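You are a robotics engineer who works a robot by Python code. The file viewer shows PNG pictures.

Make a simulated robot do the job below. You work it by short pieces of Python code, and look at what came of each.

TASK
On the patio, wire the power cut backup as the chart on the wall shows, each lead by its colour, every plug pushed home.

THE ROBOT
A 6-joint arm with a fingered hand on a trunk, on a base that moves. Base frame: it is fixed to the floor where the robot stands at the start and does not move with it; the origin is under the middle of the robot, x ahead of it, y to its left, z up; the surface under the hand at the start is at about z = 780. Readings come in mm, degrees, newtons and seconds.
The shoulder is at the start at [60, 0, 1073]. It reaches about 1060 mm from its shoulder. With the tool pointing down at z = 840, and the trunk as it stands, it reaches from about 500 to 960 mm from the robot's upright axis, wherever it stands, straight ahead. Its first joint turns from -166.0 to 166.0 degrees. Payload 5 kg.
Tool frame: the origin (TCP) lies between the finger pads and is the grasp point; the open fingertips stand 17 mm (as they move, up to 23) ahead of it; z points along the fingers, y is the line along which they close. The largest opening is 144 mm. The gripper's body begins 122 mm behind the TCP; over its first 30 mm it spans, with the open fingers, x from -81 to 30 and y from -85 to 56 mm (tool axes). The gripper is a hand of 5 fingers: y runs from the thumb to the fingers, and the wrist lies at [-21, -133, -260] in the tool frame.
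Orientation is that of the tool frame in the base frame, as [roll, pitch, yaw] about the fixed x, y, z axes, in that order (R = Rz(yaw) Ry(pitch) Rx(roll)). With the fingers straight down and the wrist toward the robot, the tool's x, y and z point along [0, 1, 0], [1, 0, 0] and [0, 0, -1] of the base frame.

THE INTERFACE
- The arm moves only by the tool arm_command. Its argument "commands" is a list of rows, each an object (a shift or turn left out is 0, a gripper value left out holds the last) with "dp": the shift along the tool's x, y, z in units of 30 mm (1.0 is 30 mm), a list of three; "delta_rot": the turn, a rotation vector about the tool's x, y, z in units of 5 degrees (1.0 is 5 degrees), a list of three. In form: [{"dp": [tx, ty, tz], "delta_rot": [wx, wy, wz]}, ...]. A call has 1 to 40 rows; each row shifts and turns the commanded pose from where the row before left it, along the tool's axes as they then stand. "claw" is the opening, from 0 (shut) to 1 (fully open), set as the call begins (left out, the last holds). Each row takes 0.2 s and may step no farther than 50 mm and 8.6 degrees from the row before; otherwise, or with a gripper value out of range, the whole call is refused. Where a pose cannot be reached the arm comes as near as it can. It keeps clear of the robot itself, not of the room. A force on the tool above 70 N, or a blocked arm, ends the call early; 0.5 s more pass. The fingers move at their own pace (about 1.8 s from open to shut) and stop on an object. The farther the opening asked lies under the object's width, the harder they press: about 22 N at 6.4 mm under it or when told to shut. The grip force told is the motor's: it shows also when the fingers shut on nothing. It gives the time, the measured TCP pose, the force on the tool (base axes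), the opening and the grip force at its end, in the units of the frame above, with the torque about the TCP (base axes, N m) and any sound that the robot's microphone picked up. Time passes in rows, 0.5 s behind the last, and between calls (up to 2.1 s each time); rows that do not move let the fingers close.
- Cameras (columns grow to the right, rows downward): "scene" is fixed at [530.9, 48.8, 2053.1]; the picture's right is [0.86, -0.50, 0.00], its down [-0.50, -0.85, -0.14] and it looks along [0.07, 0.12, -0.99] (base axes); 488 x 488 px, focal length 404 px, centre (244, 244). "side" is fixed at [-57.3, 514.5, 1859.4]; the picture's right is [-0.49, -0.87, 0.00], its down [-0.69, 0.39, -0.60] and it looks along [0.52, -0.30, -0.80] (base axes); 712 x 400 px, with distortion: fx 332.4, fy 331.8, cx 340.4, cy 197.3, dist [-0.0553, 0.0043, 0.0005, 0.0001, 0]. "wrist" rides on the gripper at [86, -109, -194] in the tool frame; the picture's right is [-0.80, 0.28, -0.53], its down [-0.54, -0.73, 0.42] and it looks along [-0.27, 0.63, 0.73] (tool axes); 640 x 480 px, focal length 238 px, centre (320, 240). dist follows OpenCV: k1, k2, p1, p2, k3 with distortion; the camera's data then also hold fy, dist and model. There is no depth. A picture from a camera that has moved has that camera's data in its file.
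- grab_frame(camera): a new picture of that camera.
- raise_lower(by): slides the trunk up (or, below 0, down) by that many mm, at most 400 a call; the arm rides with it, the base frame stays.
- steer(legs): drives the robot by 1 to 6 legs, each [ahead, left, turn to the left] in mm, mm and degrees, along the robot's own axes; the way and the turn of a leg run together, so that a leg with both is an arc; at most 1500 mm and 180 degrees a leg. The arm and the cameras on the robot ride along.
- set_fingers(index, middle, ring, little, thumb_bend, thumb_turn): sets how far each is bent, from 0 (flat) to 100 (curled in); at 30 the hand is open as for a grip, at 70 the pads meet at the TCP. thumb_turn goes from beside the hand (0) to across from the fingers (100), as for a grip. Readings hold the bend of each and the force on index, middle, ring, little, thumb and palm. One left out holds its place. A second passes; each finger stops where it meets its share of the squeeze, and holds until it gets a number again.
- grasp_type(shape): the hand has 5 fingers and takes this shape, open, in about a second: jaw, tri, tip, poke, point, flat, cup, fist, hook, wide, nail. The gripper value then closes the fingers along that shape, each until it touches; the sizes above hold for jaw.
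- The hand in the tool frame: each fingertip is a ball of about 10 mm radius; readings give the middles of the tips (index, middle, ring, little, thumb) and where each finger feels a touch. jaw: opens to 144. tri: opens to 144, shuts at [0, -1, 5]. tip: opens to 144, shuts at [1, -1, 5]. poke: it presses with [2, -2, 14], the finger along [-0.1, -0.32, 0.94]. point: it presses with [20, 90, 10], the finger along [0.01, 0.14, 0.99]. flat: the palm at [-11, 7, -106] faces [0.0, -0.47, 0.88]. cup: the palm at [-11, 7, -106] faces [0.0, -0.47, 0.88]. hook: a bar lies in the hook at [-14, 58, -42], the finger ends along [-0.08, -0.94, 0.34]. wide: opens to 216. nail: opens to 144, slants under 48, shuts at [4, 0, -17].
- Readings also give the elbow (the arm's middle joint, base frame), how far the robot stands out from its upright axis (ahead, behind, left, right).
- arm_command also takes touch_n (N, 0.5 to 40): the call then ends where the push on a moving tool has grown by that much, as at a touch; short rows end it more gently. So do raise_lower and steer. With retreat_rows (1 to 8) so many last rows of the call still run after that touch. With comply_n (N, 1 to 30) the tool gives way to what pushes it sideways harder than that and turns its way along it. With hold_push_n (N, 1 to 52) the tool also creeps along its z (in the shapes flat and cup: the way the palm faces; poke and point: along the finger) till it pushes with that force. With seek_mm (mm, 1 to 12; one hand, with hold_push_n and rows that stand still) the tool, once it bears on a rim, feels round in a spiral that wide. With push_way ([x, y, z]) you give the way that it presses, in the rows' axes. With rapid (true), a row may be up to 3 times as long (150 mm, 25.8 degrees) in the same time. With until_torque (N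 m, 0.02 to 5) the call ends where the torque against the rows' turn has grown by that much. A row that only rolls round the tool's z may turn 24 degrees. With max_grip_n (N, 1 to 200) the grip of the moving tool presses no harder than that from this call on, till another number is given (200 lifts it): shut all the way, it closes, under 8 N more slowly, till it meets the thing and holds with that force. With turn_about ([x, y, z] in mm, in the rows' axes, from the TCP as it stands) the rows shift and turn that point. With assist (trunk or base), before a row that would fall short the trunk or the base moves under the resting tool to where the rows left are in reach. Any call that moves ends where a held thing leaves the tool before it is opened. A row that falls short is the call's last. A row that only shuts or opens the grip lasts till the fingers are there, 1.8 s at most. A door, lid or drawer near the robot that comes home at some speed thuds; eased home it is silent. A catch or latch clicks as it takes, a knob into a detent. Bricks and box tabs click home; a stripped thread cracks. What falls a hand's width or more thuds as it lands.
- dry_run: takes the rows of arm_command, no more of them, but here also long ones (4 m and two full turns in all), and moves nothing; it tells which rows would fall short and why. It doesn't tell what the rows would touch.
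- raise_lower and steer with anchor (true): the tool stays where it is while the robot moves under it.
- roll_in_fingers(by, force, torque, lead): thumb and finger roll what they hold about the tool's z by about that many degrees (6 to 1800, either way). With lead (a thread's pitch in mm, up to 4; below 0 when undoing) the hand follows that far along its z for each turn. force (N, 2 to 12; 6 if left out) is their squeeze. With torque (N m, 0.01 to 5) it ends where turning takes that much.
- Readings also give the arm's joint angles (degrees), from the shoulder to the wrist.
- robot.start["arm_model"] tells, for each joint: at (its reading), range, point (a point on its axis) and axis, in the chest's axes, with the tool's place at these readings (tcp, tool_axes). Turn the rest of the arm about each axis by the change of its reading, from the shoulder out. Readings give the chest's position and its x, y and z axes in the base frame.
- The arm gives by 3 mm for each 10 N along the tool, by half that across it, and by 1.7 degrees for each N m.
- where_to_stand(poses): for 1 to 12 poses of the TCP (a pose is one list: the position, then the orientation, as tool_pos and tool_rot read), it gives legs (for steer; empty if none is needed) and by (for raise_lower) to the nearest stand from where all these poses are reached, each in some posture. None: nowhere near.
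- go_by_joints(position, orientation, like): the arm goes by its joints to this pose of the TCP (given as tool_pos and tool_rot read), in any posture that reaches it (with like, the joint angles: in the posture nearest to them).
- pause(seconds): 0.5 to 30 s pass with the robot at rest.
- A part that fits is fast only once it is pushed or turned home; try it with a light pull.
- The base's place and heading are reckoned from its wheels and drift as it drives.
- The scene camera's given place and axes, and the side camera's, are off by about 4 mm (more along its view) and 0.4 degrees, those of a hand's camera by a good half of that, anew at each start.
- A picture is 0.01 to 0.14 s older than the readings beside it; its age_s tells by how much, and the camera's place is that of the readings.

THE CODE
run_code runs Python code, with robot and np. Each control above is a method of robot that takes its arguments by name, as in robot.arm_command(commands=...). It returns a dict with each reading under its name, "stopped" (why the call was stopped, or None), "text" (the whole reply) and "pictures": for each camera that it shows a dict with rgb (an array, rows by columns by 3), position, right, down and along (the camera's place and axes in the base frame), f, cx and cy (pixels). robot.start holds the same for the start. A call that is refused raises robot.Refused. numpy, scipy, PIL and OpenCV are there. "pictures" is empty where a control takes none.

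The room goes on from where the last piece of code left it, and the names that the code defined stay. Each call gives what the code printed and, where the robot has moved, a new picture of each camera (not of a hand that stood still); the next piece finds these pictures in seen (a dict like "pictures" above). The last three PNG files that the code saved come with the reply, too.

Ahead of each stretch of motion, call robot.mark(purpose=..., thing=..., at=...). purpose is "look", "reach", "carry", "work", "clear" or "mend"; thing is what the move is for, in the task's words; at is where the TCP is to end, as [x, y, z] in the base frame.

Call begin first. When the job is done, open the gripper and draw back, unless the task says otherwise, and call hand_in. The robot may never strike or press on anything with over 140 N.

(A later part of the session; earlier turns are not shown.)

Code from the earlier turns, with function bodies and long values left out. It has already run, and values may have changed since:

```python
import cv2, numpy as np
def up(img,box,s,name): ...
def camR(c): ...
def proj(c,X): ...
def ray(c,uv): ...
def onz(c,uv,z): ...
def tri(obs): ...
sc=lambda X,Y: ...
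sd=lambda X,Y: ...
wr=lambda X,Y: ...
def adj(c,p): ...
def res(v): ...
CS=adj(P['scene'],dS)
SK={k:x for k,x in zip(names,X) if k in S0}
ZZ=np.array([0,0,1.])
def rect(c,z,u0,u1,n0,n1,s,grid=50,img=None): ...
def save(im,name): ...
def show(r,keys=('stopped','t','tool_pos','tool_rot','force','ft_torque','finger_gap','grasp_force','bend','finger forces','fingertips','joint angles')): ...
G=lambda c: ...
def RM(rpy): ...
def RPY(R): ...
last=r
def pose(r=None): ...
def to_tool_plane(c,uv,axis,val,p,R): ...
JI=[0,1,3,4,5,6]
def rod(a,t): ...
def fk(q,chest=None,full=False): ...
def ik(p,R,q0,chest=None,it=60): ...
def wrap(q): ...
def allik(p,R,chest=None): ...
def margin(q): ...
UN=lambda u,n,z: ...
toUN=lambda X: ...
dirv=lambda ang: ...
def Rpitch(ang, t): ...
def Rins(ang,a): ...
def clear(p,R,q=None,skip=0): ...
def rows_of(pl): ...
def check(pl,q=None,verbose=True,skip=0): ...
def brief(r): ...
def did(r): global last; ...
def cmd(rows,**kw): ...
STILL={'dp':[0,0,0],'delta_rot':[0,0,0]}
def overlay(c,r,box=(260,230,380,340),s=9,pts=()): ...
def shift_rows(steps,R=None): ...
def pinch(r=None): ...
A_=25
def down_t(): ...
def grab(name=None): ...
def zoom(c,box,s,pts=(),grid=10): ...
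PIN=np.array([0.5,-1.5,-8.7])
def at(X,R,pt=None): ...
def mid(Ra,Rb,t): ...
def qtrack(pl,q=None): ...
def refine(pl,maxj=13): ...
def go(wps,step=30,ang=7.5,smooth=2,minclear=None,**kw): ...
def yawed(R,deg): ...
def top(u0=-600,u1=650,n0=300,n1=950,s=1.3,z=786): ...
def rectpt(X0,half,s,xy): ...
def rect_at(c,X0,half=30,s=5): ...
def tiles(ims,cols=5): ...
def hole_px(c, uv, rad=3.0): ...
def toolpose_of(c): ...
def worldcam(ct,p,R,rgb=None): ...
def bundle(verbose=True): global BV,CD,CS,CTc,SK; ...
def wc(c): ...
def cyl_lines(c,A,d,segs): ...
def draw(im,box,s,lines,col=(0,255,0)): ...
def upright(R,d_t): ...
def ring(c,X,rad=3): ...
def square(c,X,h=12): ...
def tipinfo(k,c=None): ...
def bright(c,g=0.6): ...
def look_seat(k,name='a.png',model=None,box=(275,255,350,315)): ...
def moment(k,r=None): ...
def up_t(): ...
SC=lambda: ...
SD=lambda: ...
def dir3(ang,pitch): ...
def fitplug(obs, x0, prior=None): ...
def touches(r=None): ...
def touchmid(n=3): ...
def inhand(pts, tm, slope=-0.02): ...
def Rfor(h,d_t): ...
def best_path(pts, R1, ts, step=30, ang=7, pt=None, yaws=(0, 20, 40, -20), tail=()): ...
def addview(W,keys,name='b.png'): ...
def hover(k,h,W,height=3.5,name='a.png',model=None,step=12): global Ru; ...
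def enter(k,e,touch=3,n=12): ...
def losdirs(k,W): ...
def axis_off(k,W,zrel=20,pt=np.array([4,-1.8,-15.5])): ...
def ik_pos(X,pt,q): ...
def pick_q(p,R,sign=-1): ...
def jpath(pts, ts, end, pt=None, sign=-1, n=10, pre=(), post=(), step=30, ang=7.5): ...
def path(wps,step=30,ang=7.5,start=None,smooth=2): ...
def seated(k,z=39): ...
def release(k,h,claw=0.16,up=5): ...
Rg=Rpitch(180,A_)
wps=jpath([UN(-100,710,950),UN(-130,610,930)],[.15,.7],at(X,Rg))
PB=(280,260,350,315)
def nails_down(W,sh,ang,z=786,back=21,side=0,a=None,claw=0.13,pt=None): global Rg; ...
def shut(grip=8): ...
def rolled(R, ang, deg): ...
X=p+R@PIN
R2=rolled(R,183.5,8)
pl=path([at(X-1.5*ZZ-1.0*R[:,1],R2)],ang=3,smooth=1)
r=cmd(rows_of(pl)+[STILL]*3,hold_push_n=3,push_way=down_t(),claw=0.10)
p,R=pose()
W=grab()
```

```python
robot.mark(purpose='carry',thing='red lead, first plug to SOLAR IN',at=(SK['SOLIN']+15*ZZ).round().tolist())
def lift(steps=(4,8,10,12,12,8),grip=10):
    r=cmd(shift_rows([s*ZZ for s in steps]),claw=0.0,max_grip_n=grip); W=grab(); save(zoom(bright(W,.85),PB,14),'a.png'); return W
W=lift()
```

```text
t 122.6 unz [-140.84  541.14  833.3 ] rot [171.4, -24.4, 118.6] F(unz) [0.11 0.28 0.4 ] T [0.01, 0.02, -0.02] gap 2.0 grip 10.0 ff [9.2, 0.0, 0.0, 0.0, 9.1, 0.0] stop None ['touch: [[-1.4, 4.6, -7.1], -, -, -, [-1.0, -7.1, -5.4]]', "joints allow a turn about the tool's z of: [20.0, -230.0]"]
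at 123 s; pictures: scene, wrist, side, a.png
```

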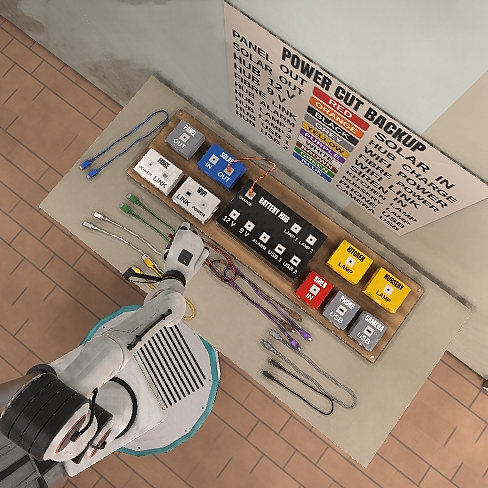

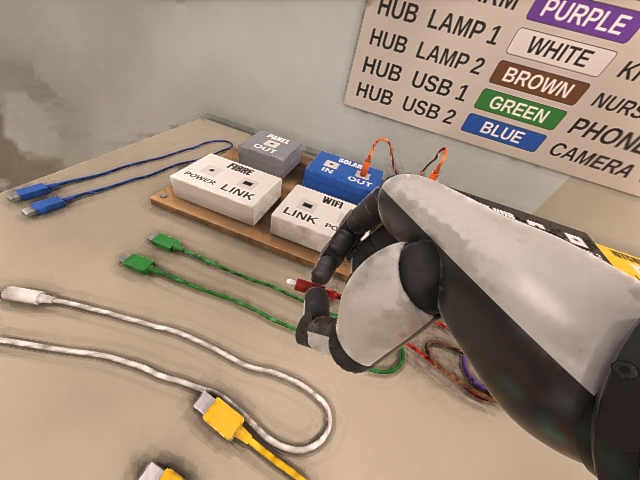

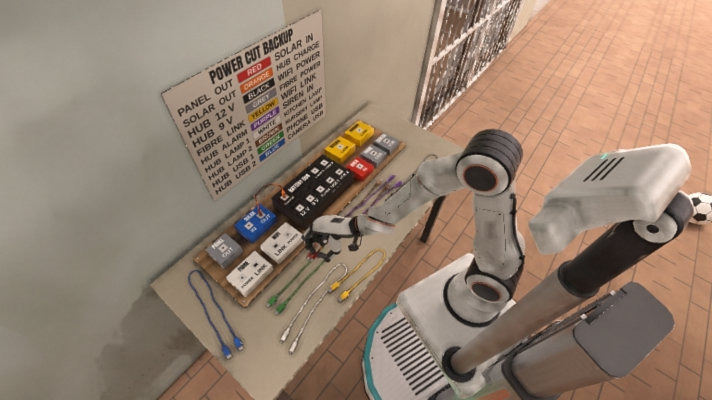

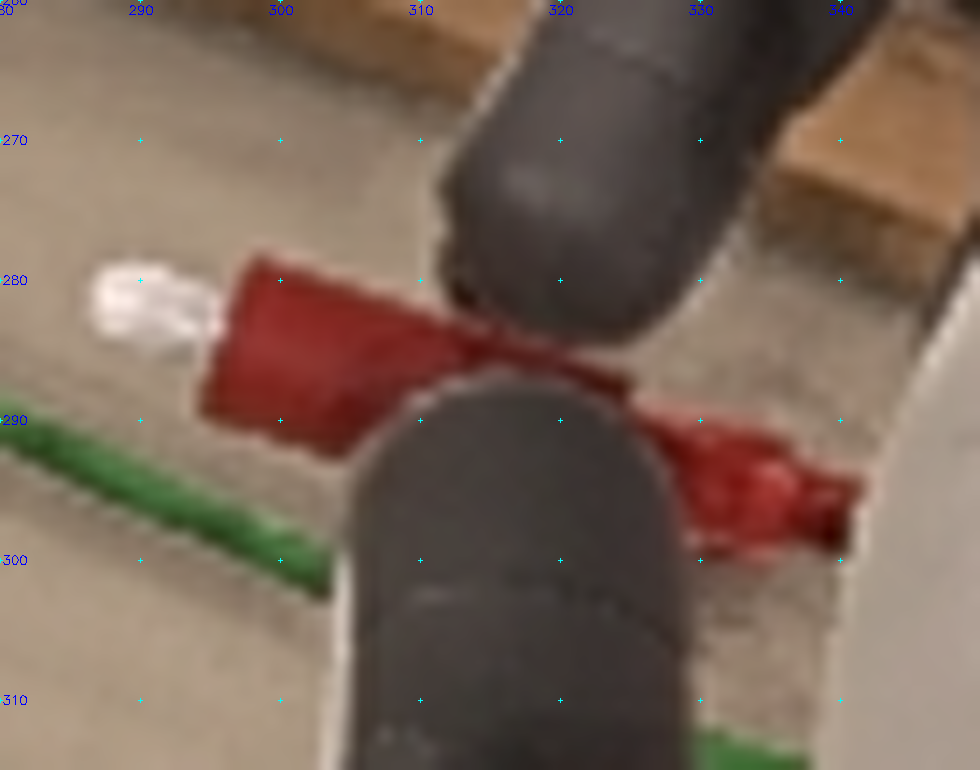

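```python
tm=touchmid(1)
sh_t,d_t=inhand([(9.2,(286.5,280.8)),(0,(296.5,284.0)),(-39,(335.5,296.0))],tm); tip_t=sh_t+9.5*d_t
def best_path(pts,R1,ts,step=30,ang=7,pt=None,yaws=(0,20,40,-20,-40),tail=(),sign=-1):
    R0=pose()[1]; out=[]
    for yw in yaws:
        wps=[at(X,yawed(mid(R0,R1,t),yw*np.sin(np.pi*t)),pt) for X,t in zip(pts,ts)]+list(tail)
        pl=path(wps,step,ang); qs,ok=qtrack(pl)
        if not ok: print(yw,'no ik at',len(qs),'of',len(pl)); continue
        mm=min(margin(q) for q in qs); m6=np.abs(qs[:,5]).min(); trav=np.abs(np.diff(qs,axis=0)).max(1).sum()
        out.append((trav+max(0,20-m6)*8+(1000 if mm<4 else 0)+abs(yw)*.5+(500 if qs[-1,5]*sign<0 else 0),yw,mm,m6,wps,qs[-1]))
    out.sort(key=lambda o:o[0]); print([(round(o[0]),o[1],round(o[2]),round(o[3])) for o in out],out[0][5][JI].round()); return out[0][4]
for h in (30,50,70,90):
    for z in (1000,1250,1330): print(h,z,pick_q(*at(UN(20,540,z),Rfor(h,d_t))))
print(pick_q(*at(UN(20,540,1330),pose()[1])))
```

```text
in hand [19.54 -1.82  2.49 25.07 -0.03] grip at -22.5 res [ 1.46  0.54 -0.77 -0.33 -0.79  0.19 -0.34  0.88 -0.51]
30 1000 [-47.19  -4.65   0.   148.31  77.97 -57.61 -91.04]
30 1250 [ -47.19  -27.02    0.    127.27  119.76  -51.85 -153.28]
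30 1330 [ -47.19  -26.85    0.    116.01  131.04  -56.62 -166.15]
50 1000 [-31.04 -13.6    0.   156.71  25.64 -40.96 -71.61]
50 1250 [-31.04 -36.64   0.   133.32 148.35 -17.11 149.53]
50 1330 [-31.03 -35.61   0.   121.56 165.77 -28.13 136.96]
70 1000 [ -9.18 -12.58   0.   155.84 -35.69 -50.03 -31.25]
70 1250 [  -9.16  -35.6     0.    132.72 -102.78  -39.29   42.77]
70 1330 [  -9.15  -34.69    0.    121.03 -113.8   -45.55   60.33]
90 1000 [  5.18  -2.69   0.   146.25 -62.81 -72.55 -14.15]
90 1250 [  5.2  -24.76   0.   125.68 -83.92 -76.74  35.18]
90 1330 [  5.21 -24.74   0.   114.52 -86.96 -81.01  48.25]
[   0.14  -13.16    0.     94.18 -117.03  -79.84  179.24]
at 123 s; pictures: none, as the robot has not moved
```

```python
def pose_j(X,w,pt=None):
    q=np.array(last['joint angles'],float); q[4:]=w; q,ok=ik_pos(X,PIN if pt is None else pt,q); assert ok; return fk(q),q
for w in ((-70,-50,60),(-85,-60,70),(-90,-70,80),(-70,-70,60)):
    (p,R),q=pose_j(UN(30,545,1290),w); print(w,q[JI].round(),'plug',toUN(R@d_t),'z',toUN(R[:,2]),'y',toUN(R[:,1]))
top_,q=pose_j(UN(30,545,1290),(-85,-60,70))
wps=jpath([UN(-70,545,960),UN(10,545,1080)],[.3,.55],top_); check(refine(path(wps,25,6)))
print(robot.dry_run(commands=rows_of(refine(path(wps,25,6))))['text'])
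```

```text
(-70, -50, 60) [  1. -34. 134. -70. -50.  60.] plug [-0.69  0.06 -0.72] z [ 0.04  0.83 -0.55] y [-0.6   0.46  0.65]
(-85, -60, 70) [  3. -29. 125. -85. -60.  70.] plug [-0.54 -0.11 -0.83] z [ 0.03  0.77 -0.63] y [-0.77  0.42  0.48]
(-90, -70, 80) [  5. -24. 117. -90. -70.  80.] plug [-0.51 -0.25 -0.82] z [-0.03  0.7  -0.71] y [-0.82  0.4   0.42]
(-70, -70, 60) [  8. -27. 129. -70. -70.  60.] plug [-0.58 -0.05 -0.82] z [-0.06  0.84 -0.54] y [-0.77  0.31  0.56]
rows 22 ik True margin 0 jump 3 |j6|min 36 clear (33.8, 11) end [  3. -29. 125. -85. -60.  70.]
every row is in reach
fingertips at the last pose, as now bent (base frame): [[510.0, 181.0, 1297.0], [470.0, 144.0, 1343.0], [478.0, 129.0, 1362.0], [483.0, 118.0, 1376.0], [507.0, 157.0, 1287.0]]
at 123 s; pictures: scene, wrist, side
```

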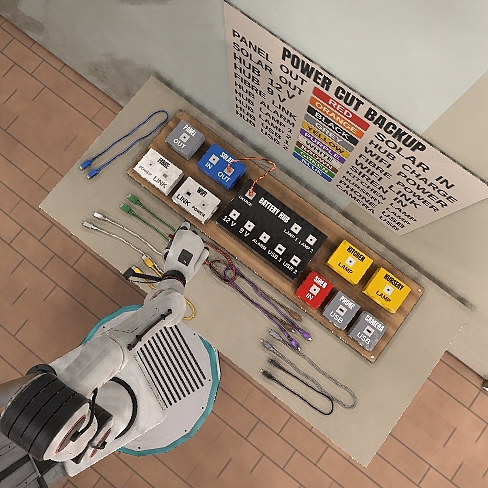

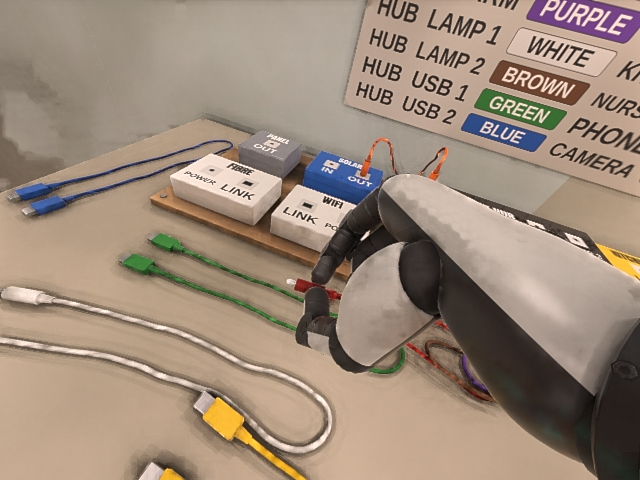

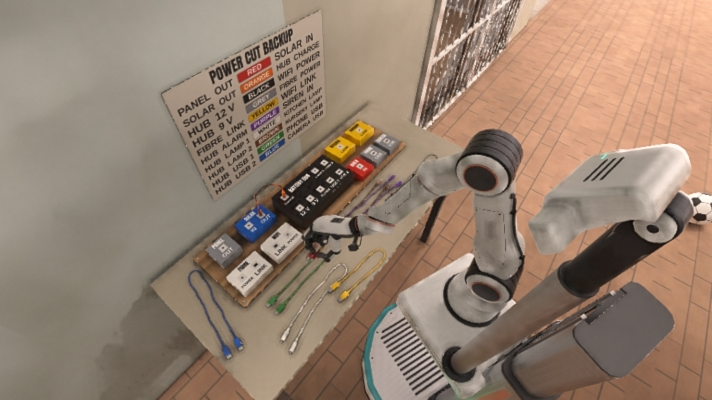

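```python
top_,q=pose_j(UN(35,560,1290),(-85,-60,70))
wps=jpath([UN(-70,565,960),UN(15,565,1080)],[.3,.55],top_)
pl=refine(path(wps,25,6)); ok,q,cl,j=check(pl); assert ok
r=cmd(rows_of(pl))
W=grab(); save(zoom(bright(W,.85),PB,14),'a.png')
up(G('side')['rgb'],(250,60,470,290),5,'c.png'); save(top(-350,450,330,900,1.8),'b.png')
```

```text
rows 22 ik True margin 4 jump 3 |j6|min 36 clear (33.8, 11) end [  3. -26. 123. -85. -60.  70.]
t 127.5 unz [  35.87  566.92 1284.7 ] rot [142.8, 36.8, 148.0] F(unz) [-0.2  0.3  0.1] T [0.0, -0.03, 0.0] gap 1.9 grip 9.9 ff [9.2, 0.0, 0.0, 0.0, 9.2, 0.0] stop None ['touch: [[0.0, 3.9, -7.4], -, -, -, [-1.0, -7.3, -7.1]]', "joints allow a turn about the tool's z of: [30.0, -150.0]"]
at 129 s; pictures: scene, wrist, side, a.png, c.png, b.png
```

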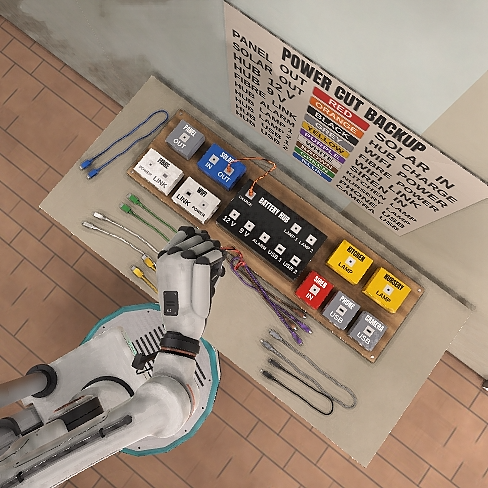

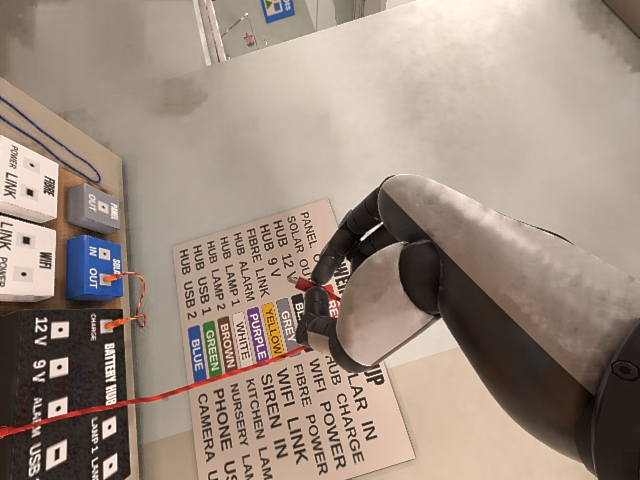

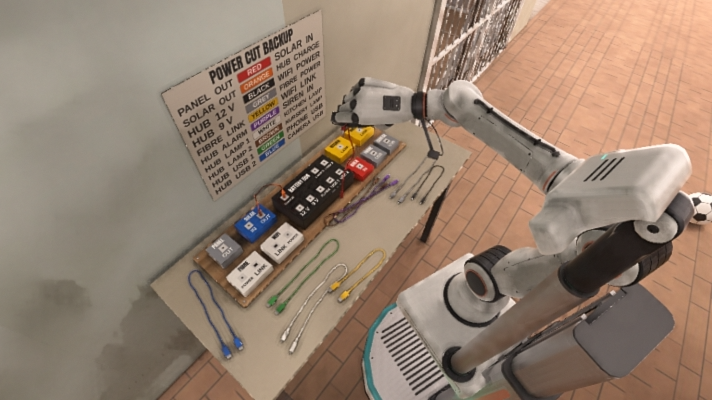

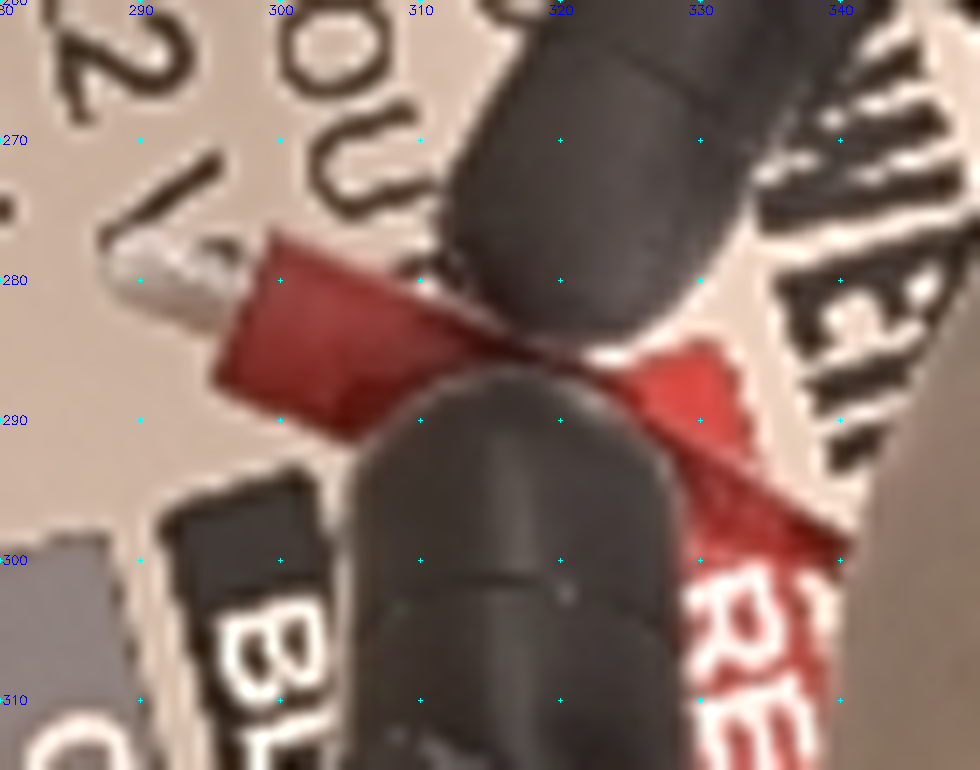

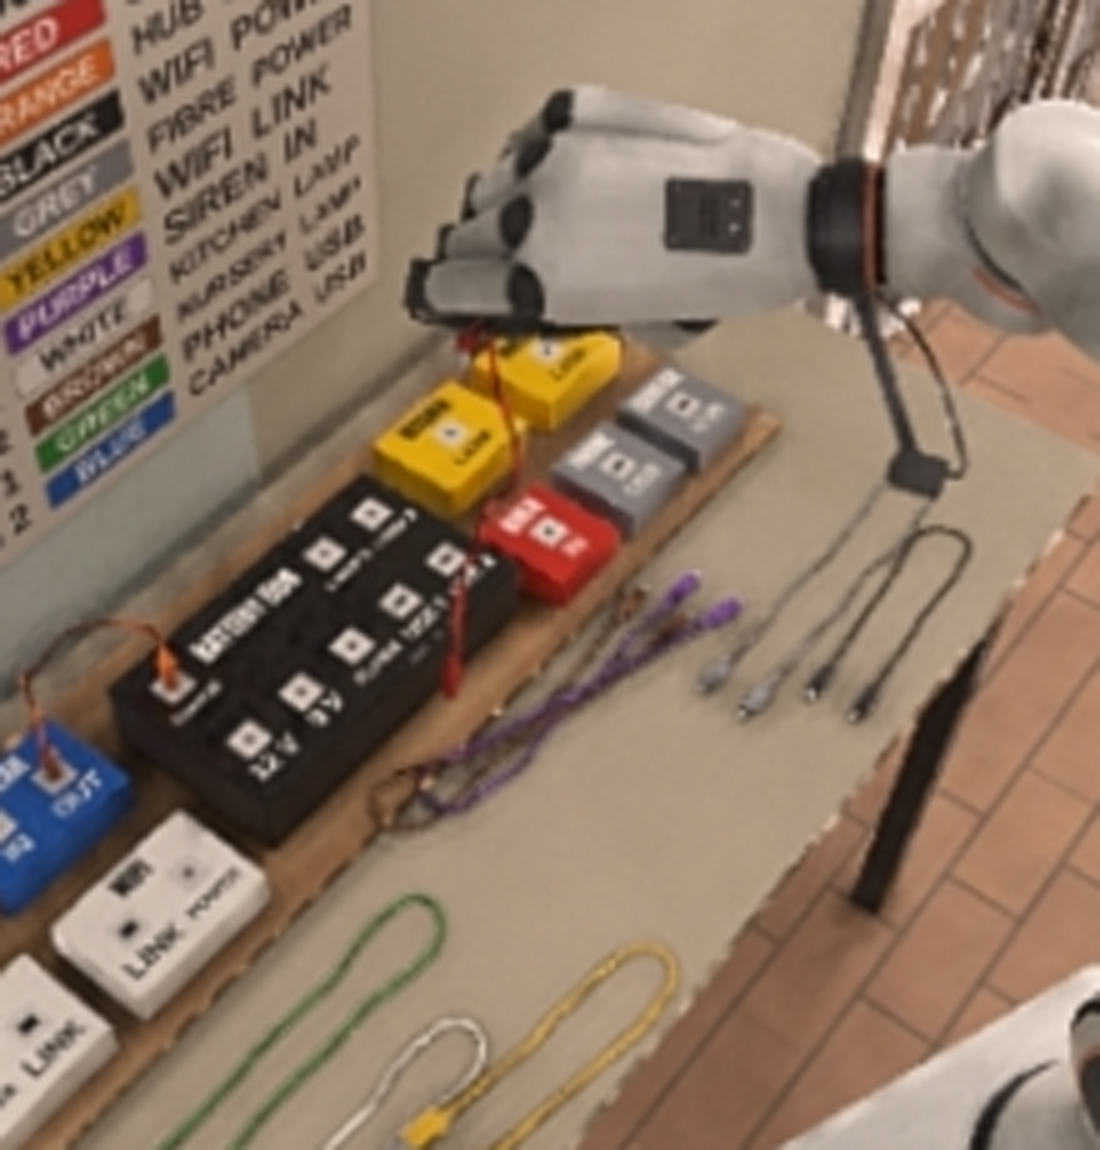

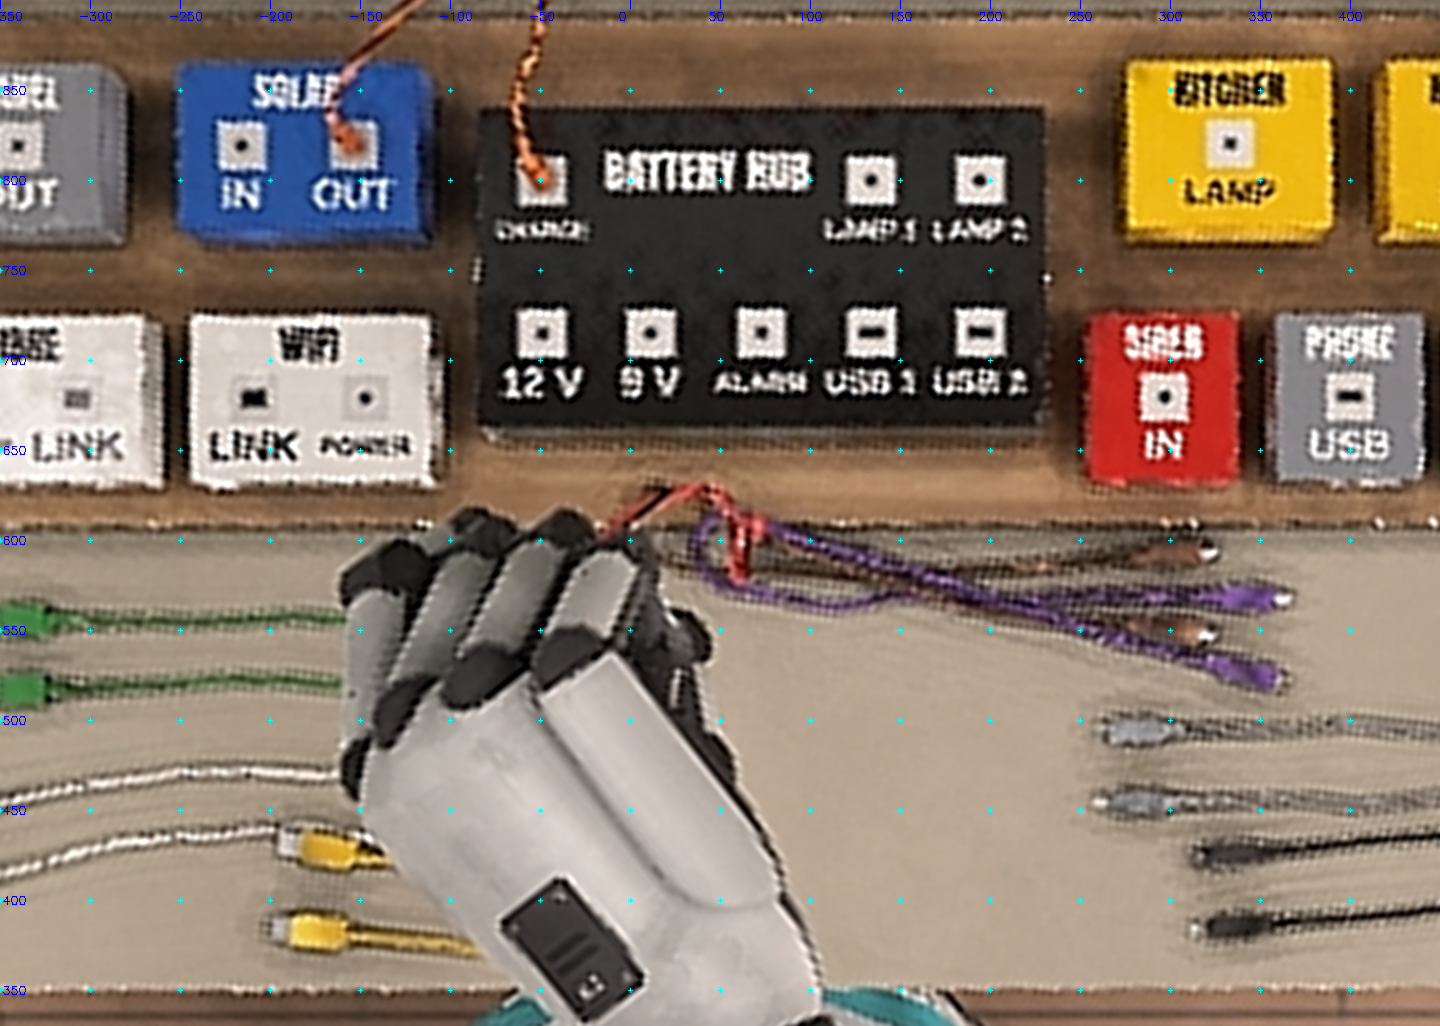

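```python
tm=touchmid(2)
sh_t,d_t=inhand([(9.2,(287.5,278.3)),(0,(297.3,281.8)),((-30,-45),(335,298))],tm); tip_t=sh_t+9.5*d_t
k='SOLIN'; Ri=Rfor(58,d_t)
wps=jpath([UN(-25,485,1262),UN(-40,480,1200),UN(-95,595,1105),UN(-160,725,1000)],[.05,.12,.4,.75],at(SK[k]+42*ZZ,Ri,tip_t))
check(refine(path(wps,24,6)))
```

```text
in hand [20.94 -1.83 -1.41 14.71 -0.02] grip at -22.4 res [ 0.97 -0.24 -1.07  0.45 -0.01 -0.26  0.37 -0.07]
rows 29 ik True margin -2 jump 7 |j6|min 55 clear (38.8, 19) end [-48.  43. 102.  42. -55. -81.]
at 129 s; pictures: none, as the robot has not moved
```

```python
for ts in ([0.0,0.02,.3,.7],[-.05,-.08,.25,.7]):
    wps=jpath([UN(-20,495,1262),UN(-35,490,1200),UN(-95,605,1105),UN(-160,730,1000)],ts,at(SK[k]+42*ZZ,Ri,tip_t))
    ok,q,cl,j=check(refine(path(wps,24,6)))
    if ok: break
r=go(wps,step=24,ang=6,minclear=15)
def arrive(k,name):
    W=grab(name); c=wc(W)
    box=(235,235,350,320); im=zoom(bright(W,.8),box,10); draw(im,box,10,[ring(c,SK[k]),square(c,SK[k])],(255,0,255)); save(im,'b.png')
    save(zoom(bright(W,.85),PB,14),'a.png'); save(top(),'c.png'); return W
W=arrive(k,'solin')
```

```text
rows 28 ik True margin 6 jump 8 |j6|min 55 clear (38.8, 19) end [-48.  43. 102.  42. -55. -81.]
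rows 28 ik True margin 6 jump 8 |j6|min 55 clear (38.8, 19) end [-48.  43. 102.  42. -55. -81.]
t 130.9 unz [  -2.15  521.87 1266.9 ] rot [142.4, 37.0, 150.3] F(unz) [-0.06  0.67 -0.3 ] T [-0.01, 0.02, 0.02] gap 1.9 grip 10.4 ff [9.2, 0.0, 0.0, 0.0, 9.2, 0.0] stop None ['touch: [[0.4, 3.9, -7.3], -, -, -, [-0.9, -6.6, -6.9]]', "out of reach, approached as far as the arm can: row 4 (row 4: the arm would meet the robot's body; short by 12.0 mm and 1.0 degrees)", "joints allow a turn about the tool's z of: [0.0, -150.0]"]
at 132 s; pictures: scene, wrist, side, b.png, a.png, c.png
```

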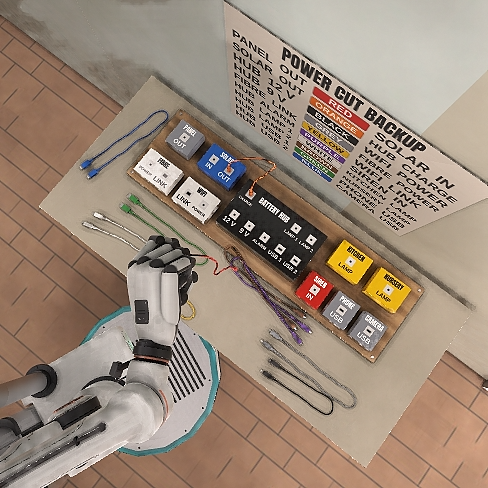

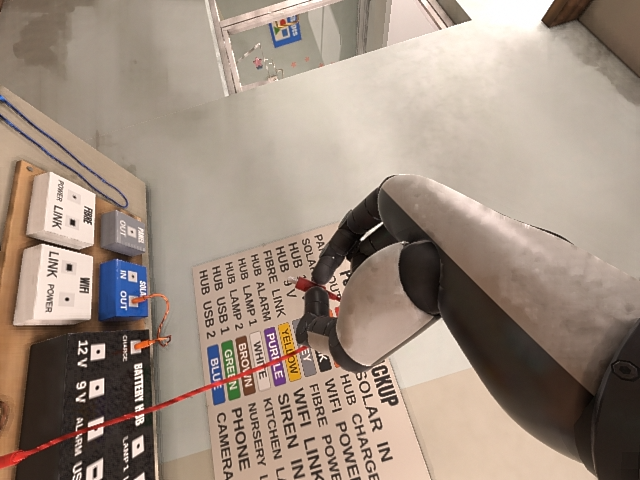

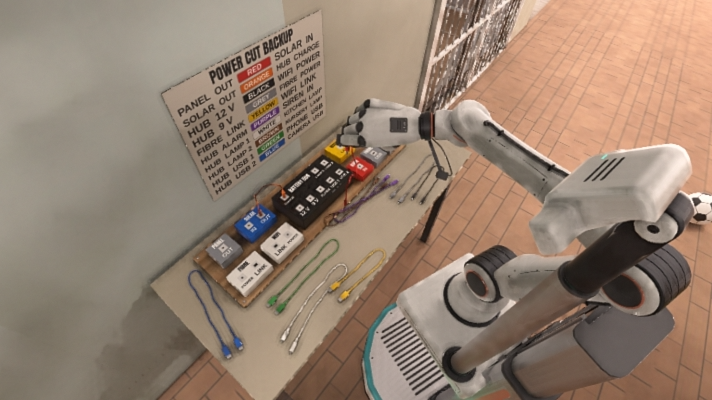

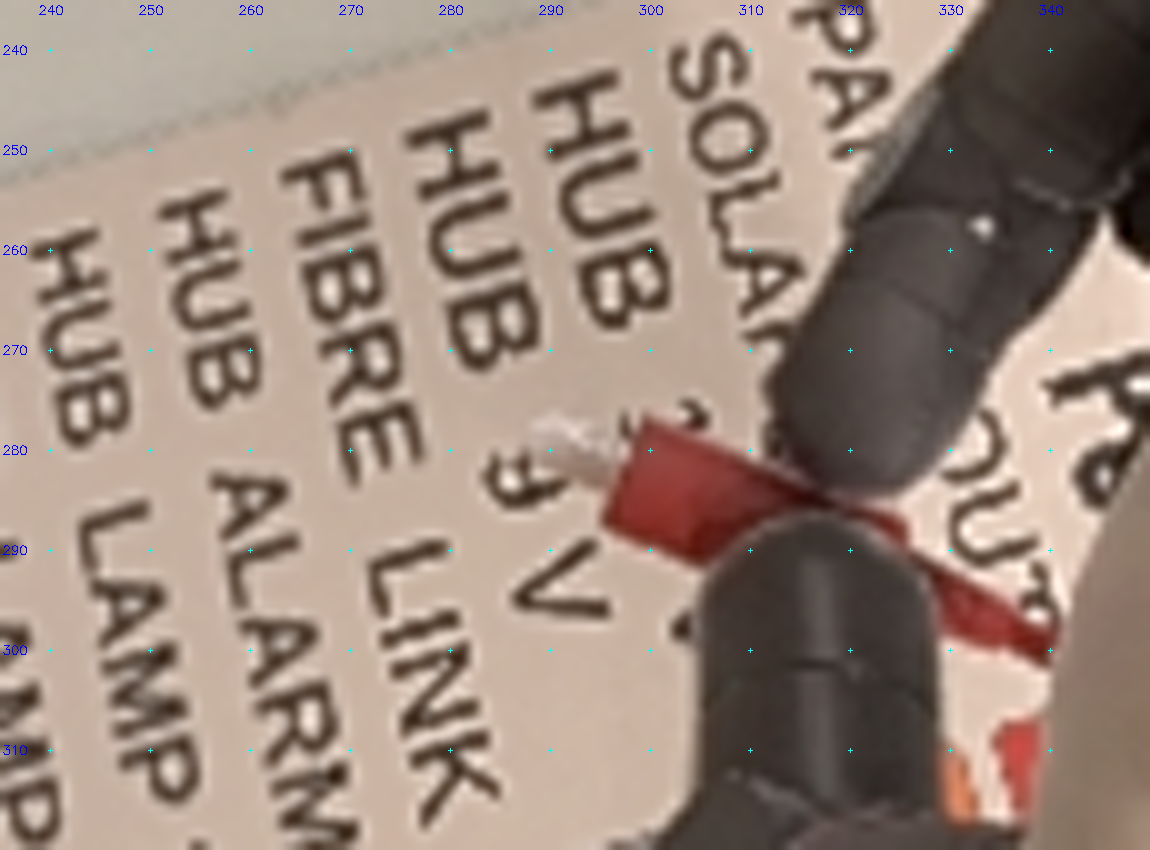

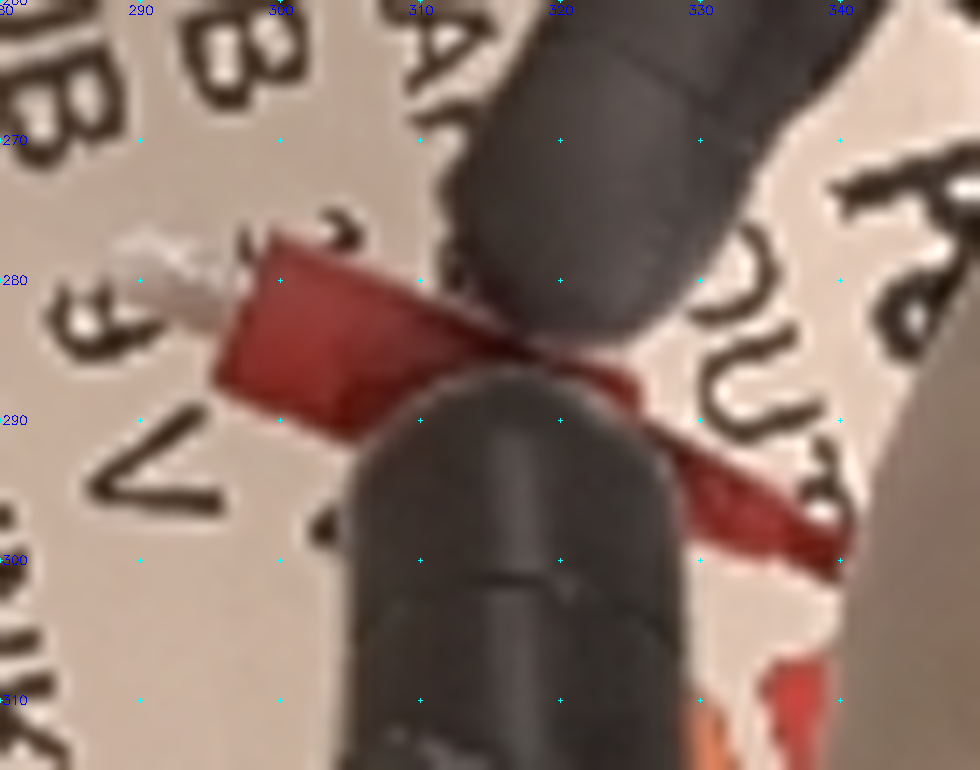

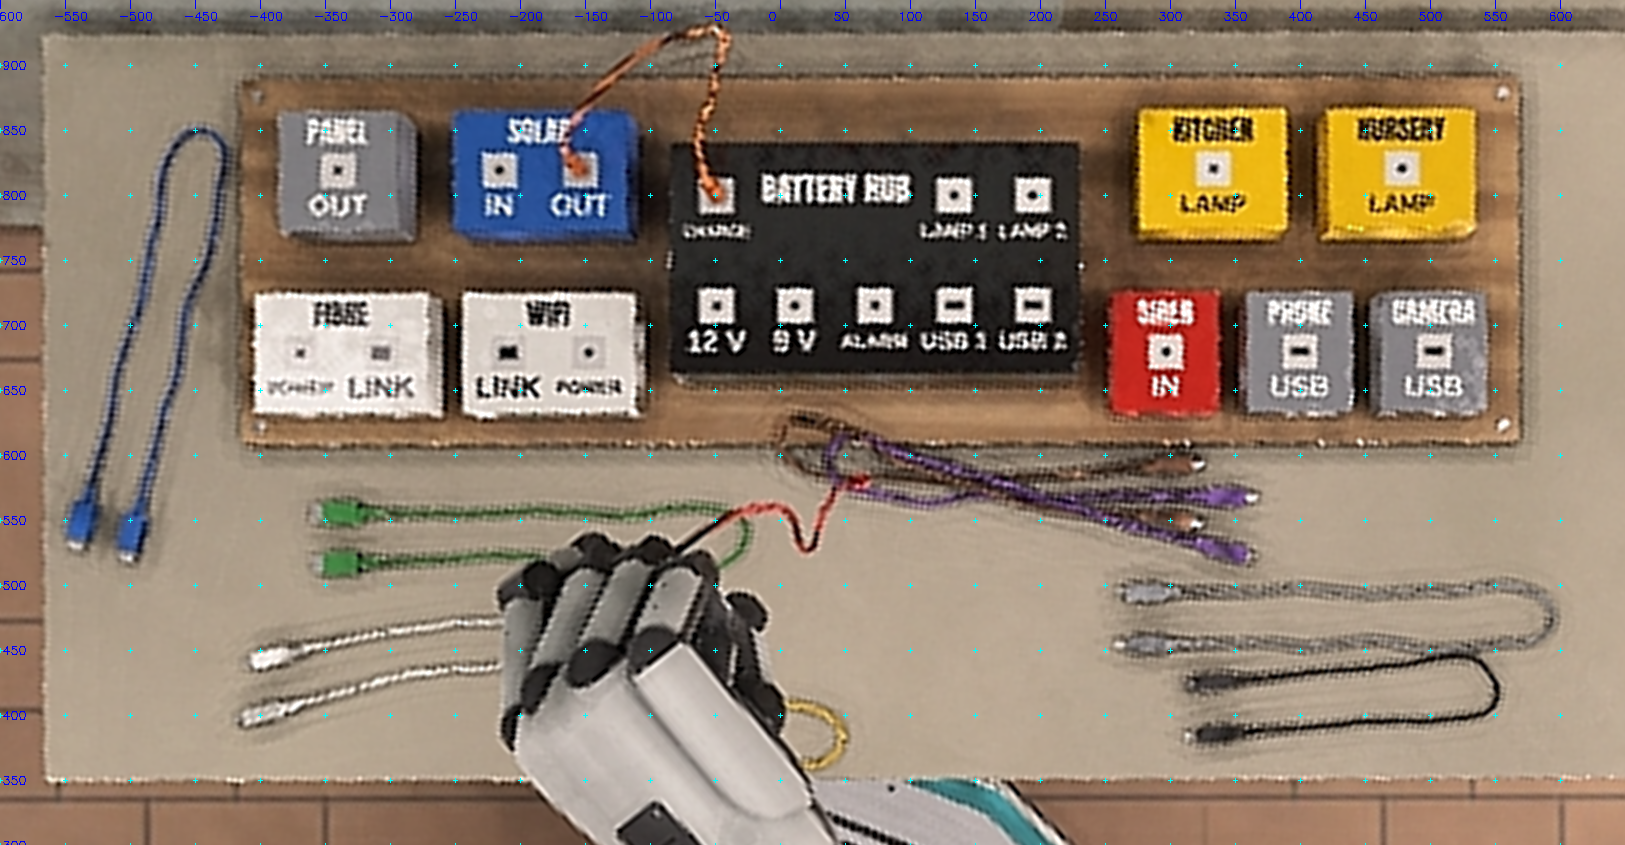

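```python
def dry(pl):
    rows=rows_of(pl); 
    if len(rows)>40:
        idx=np.round(np.linspace(0,len(pl)-1,41)).astype(int); rows=rows_of([pl[i] for i in idx])
    t=robot.dry_run(commands=rows)['text']; ok=t.startswith('every row is in reach')
    if not ok: print(t[:500])
    return ok
def go(wps,step=30,ang=7.5,smooth=2,minclear=None,**kw):
    pl=refine(path(wps,step,ang,smooth=smooth)); ok,q,cl,jump=check(pl)
    assert ok and jump<27,'bad path'
    assert minclear is None or cl[0]>=minclear,'too close'
    assert dry(pl),'dry run'
    rows=rows_of(pl)
    for i in range(0,len(rows),40):
        r=cmd(rows[i:i+40],**kw)
        if r['stopped'] or 'out of reach' in r['text']: break
    return r
print(last['joint angles'])
Xh,e=tri([(CS,proj(CS,UN(66,581,786))),(wc(W),(0,462))]); print('hanging plug',toUN(Xh),e)
for w in ((-100,-72,105),(-105,-80,110),(-95,-85,90)):
    (p,R),q=pose_j(UN(-45,465,1215),w); print(w,q[JI].round(),'plug',toUN(R@d_t),'z',toUN(R[:,2]),'y',toUN(R[:,1]))
land,q=pose_j(UN(-45,465,1215),(-105,-80,110))
pre=jpath([UN(-25,490,1268)],[.7],land)
wps=jpath([UN(-95,590,1110),UN(-160,730,1000)],[.3,.72],at(SK[k]+42*ZZ,Ri,tip_t),pre=pre)
pl=refine(path(wps,24,6)); check(pl); print(dry(pl), qtrack(pl)[0][:,1].min())
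```

```text
[1.5, -34.6, 0.0, 131.3, -83.9, -60.9, 69.5]
hanging plug [ 69.26 576.69 877.53] [array([-0.61, -0.77]), array([-1.49,  3.52])]
(-100, -72, 105) [  -3.  -31.  127. -100.  -72.  105.] plug [-0.65 -0.61 -0.45] z [-0.16  0.42 -0.9 ] y [-0.75  0.54  0.38]
(-105, -80, 110) [  -5.  -25.  119. -105.  -80.  110.] plug [-0.53 -0.73 -0.44] z [-0.12  0.31 -0.94] y [-0.84  0.47  0.27]
(-95, -85, 90) [ -1. -26. 123. -95. -85.  90.] plug [-0.37 -0.7  -0.61] z [-0.16  0.48 -0.86] y [-0.92  0.25  0.31]
rows 28 ik True margin 14 jump 10 |j6|min 55 clear (38.8, 19) end [-48.  43. 102.  42. -55. -81.]
True -34.61456862166895
at 134 s; pictures: scene, wrist, side
```

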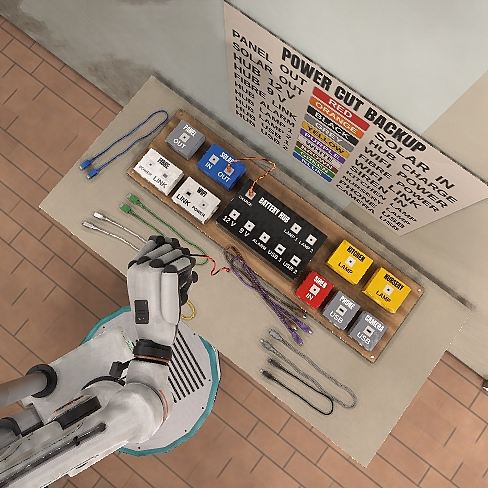

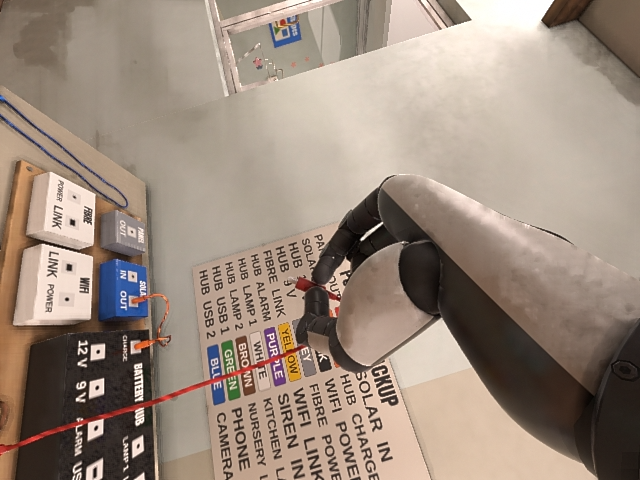

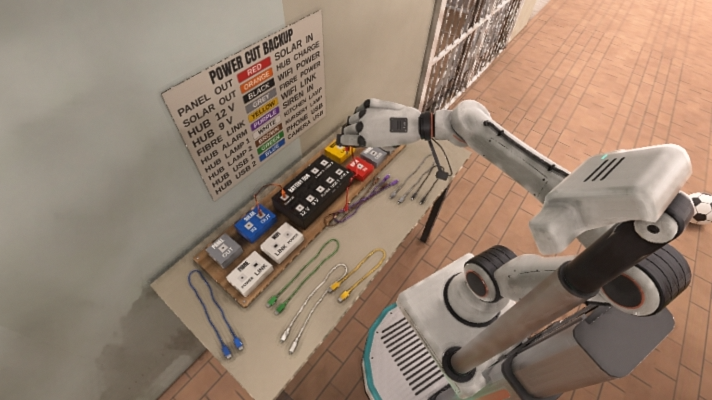

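```python
r=go(wps,step=24,ang=6,minclear=15,claw=0.0,max_grip_n=13)
W=arrive(k,'solin')
```

```text
rows 28 ik True margin 14 jump 10 |j6|min 55 clear (38.8, 19) end [-48.  43. 102.  42. -55. -81.]
t 140.7 unz [-201.89  813.75  902.  ] rot [174.5, 75.2, 164.4] F(unz) [ 0.3  -0.33 -0.6 ] T [0.0, 0.01, -0.05] gap 1.4 grip 13.0 ff [11.5, 0.0, 0.1, 0.2, 11.9, 0.0] stop None ['touch: [[-1.9, 4.8, -7.6], -, -, -, [-0.4, -7.3, -7.8]]', "joints allow a turn about the tool's z of: [150.0, -30.0]"]
at 141 s; pictures: scene, wrist, side, b.png, a.png, c.png
```

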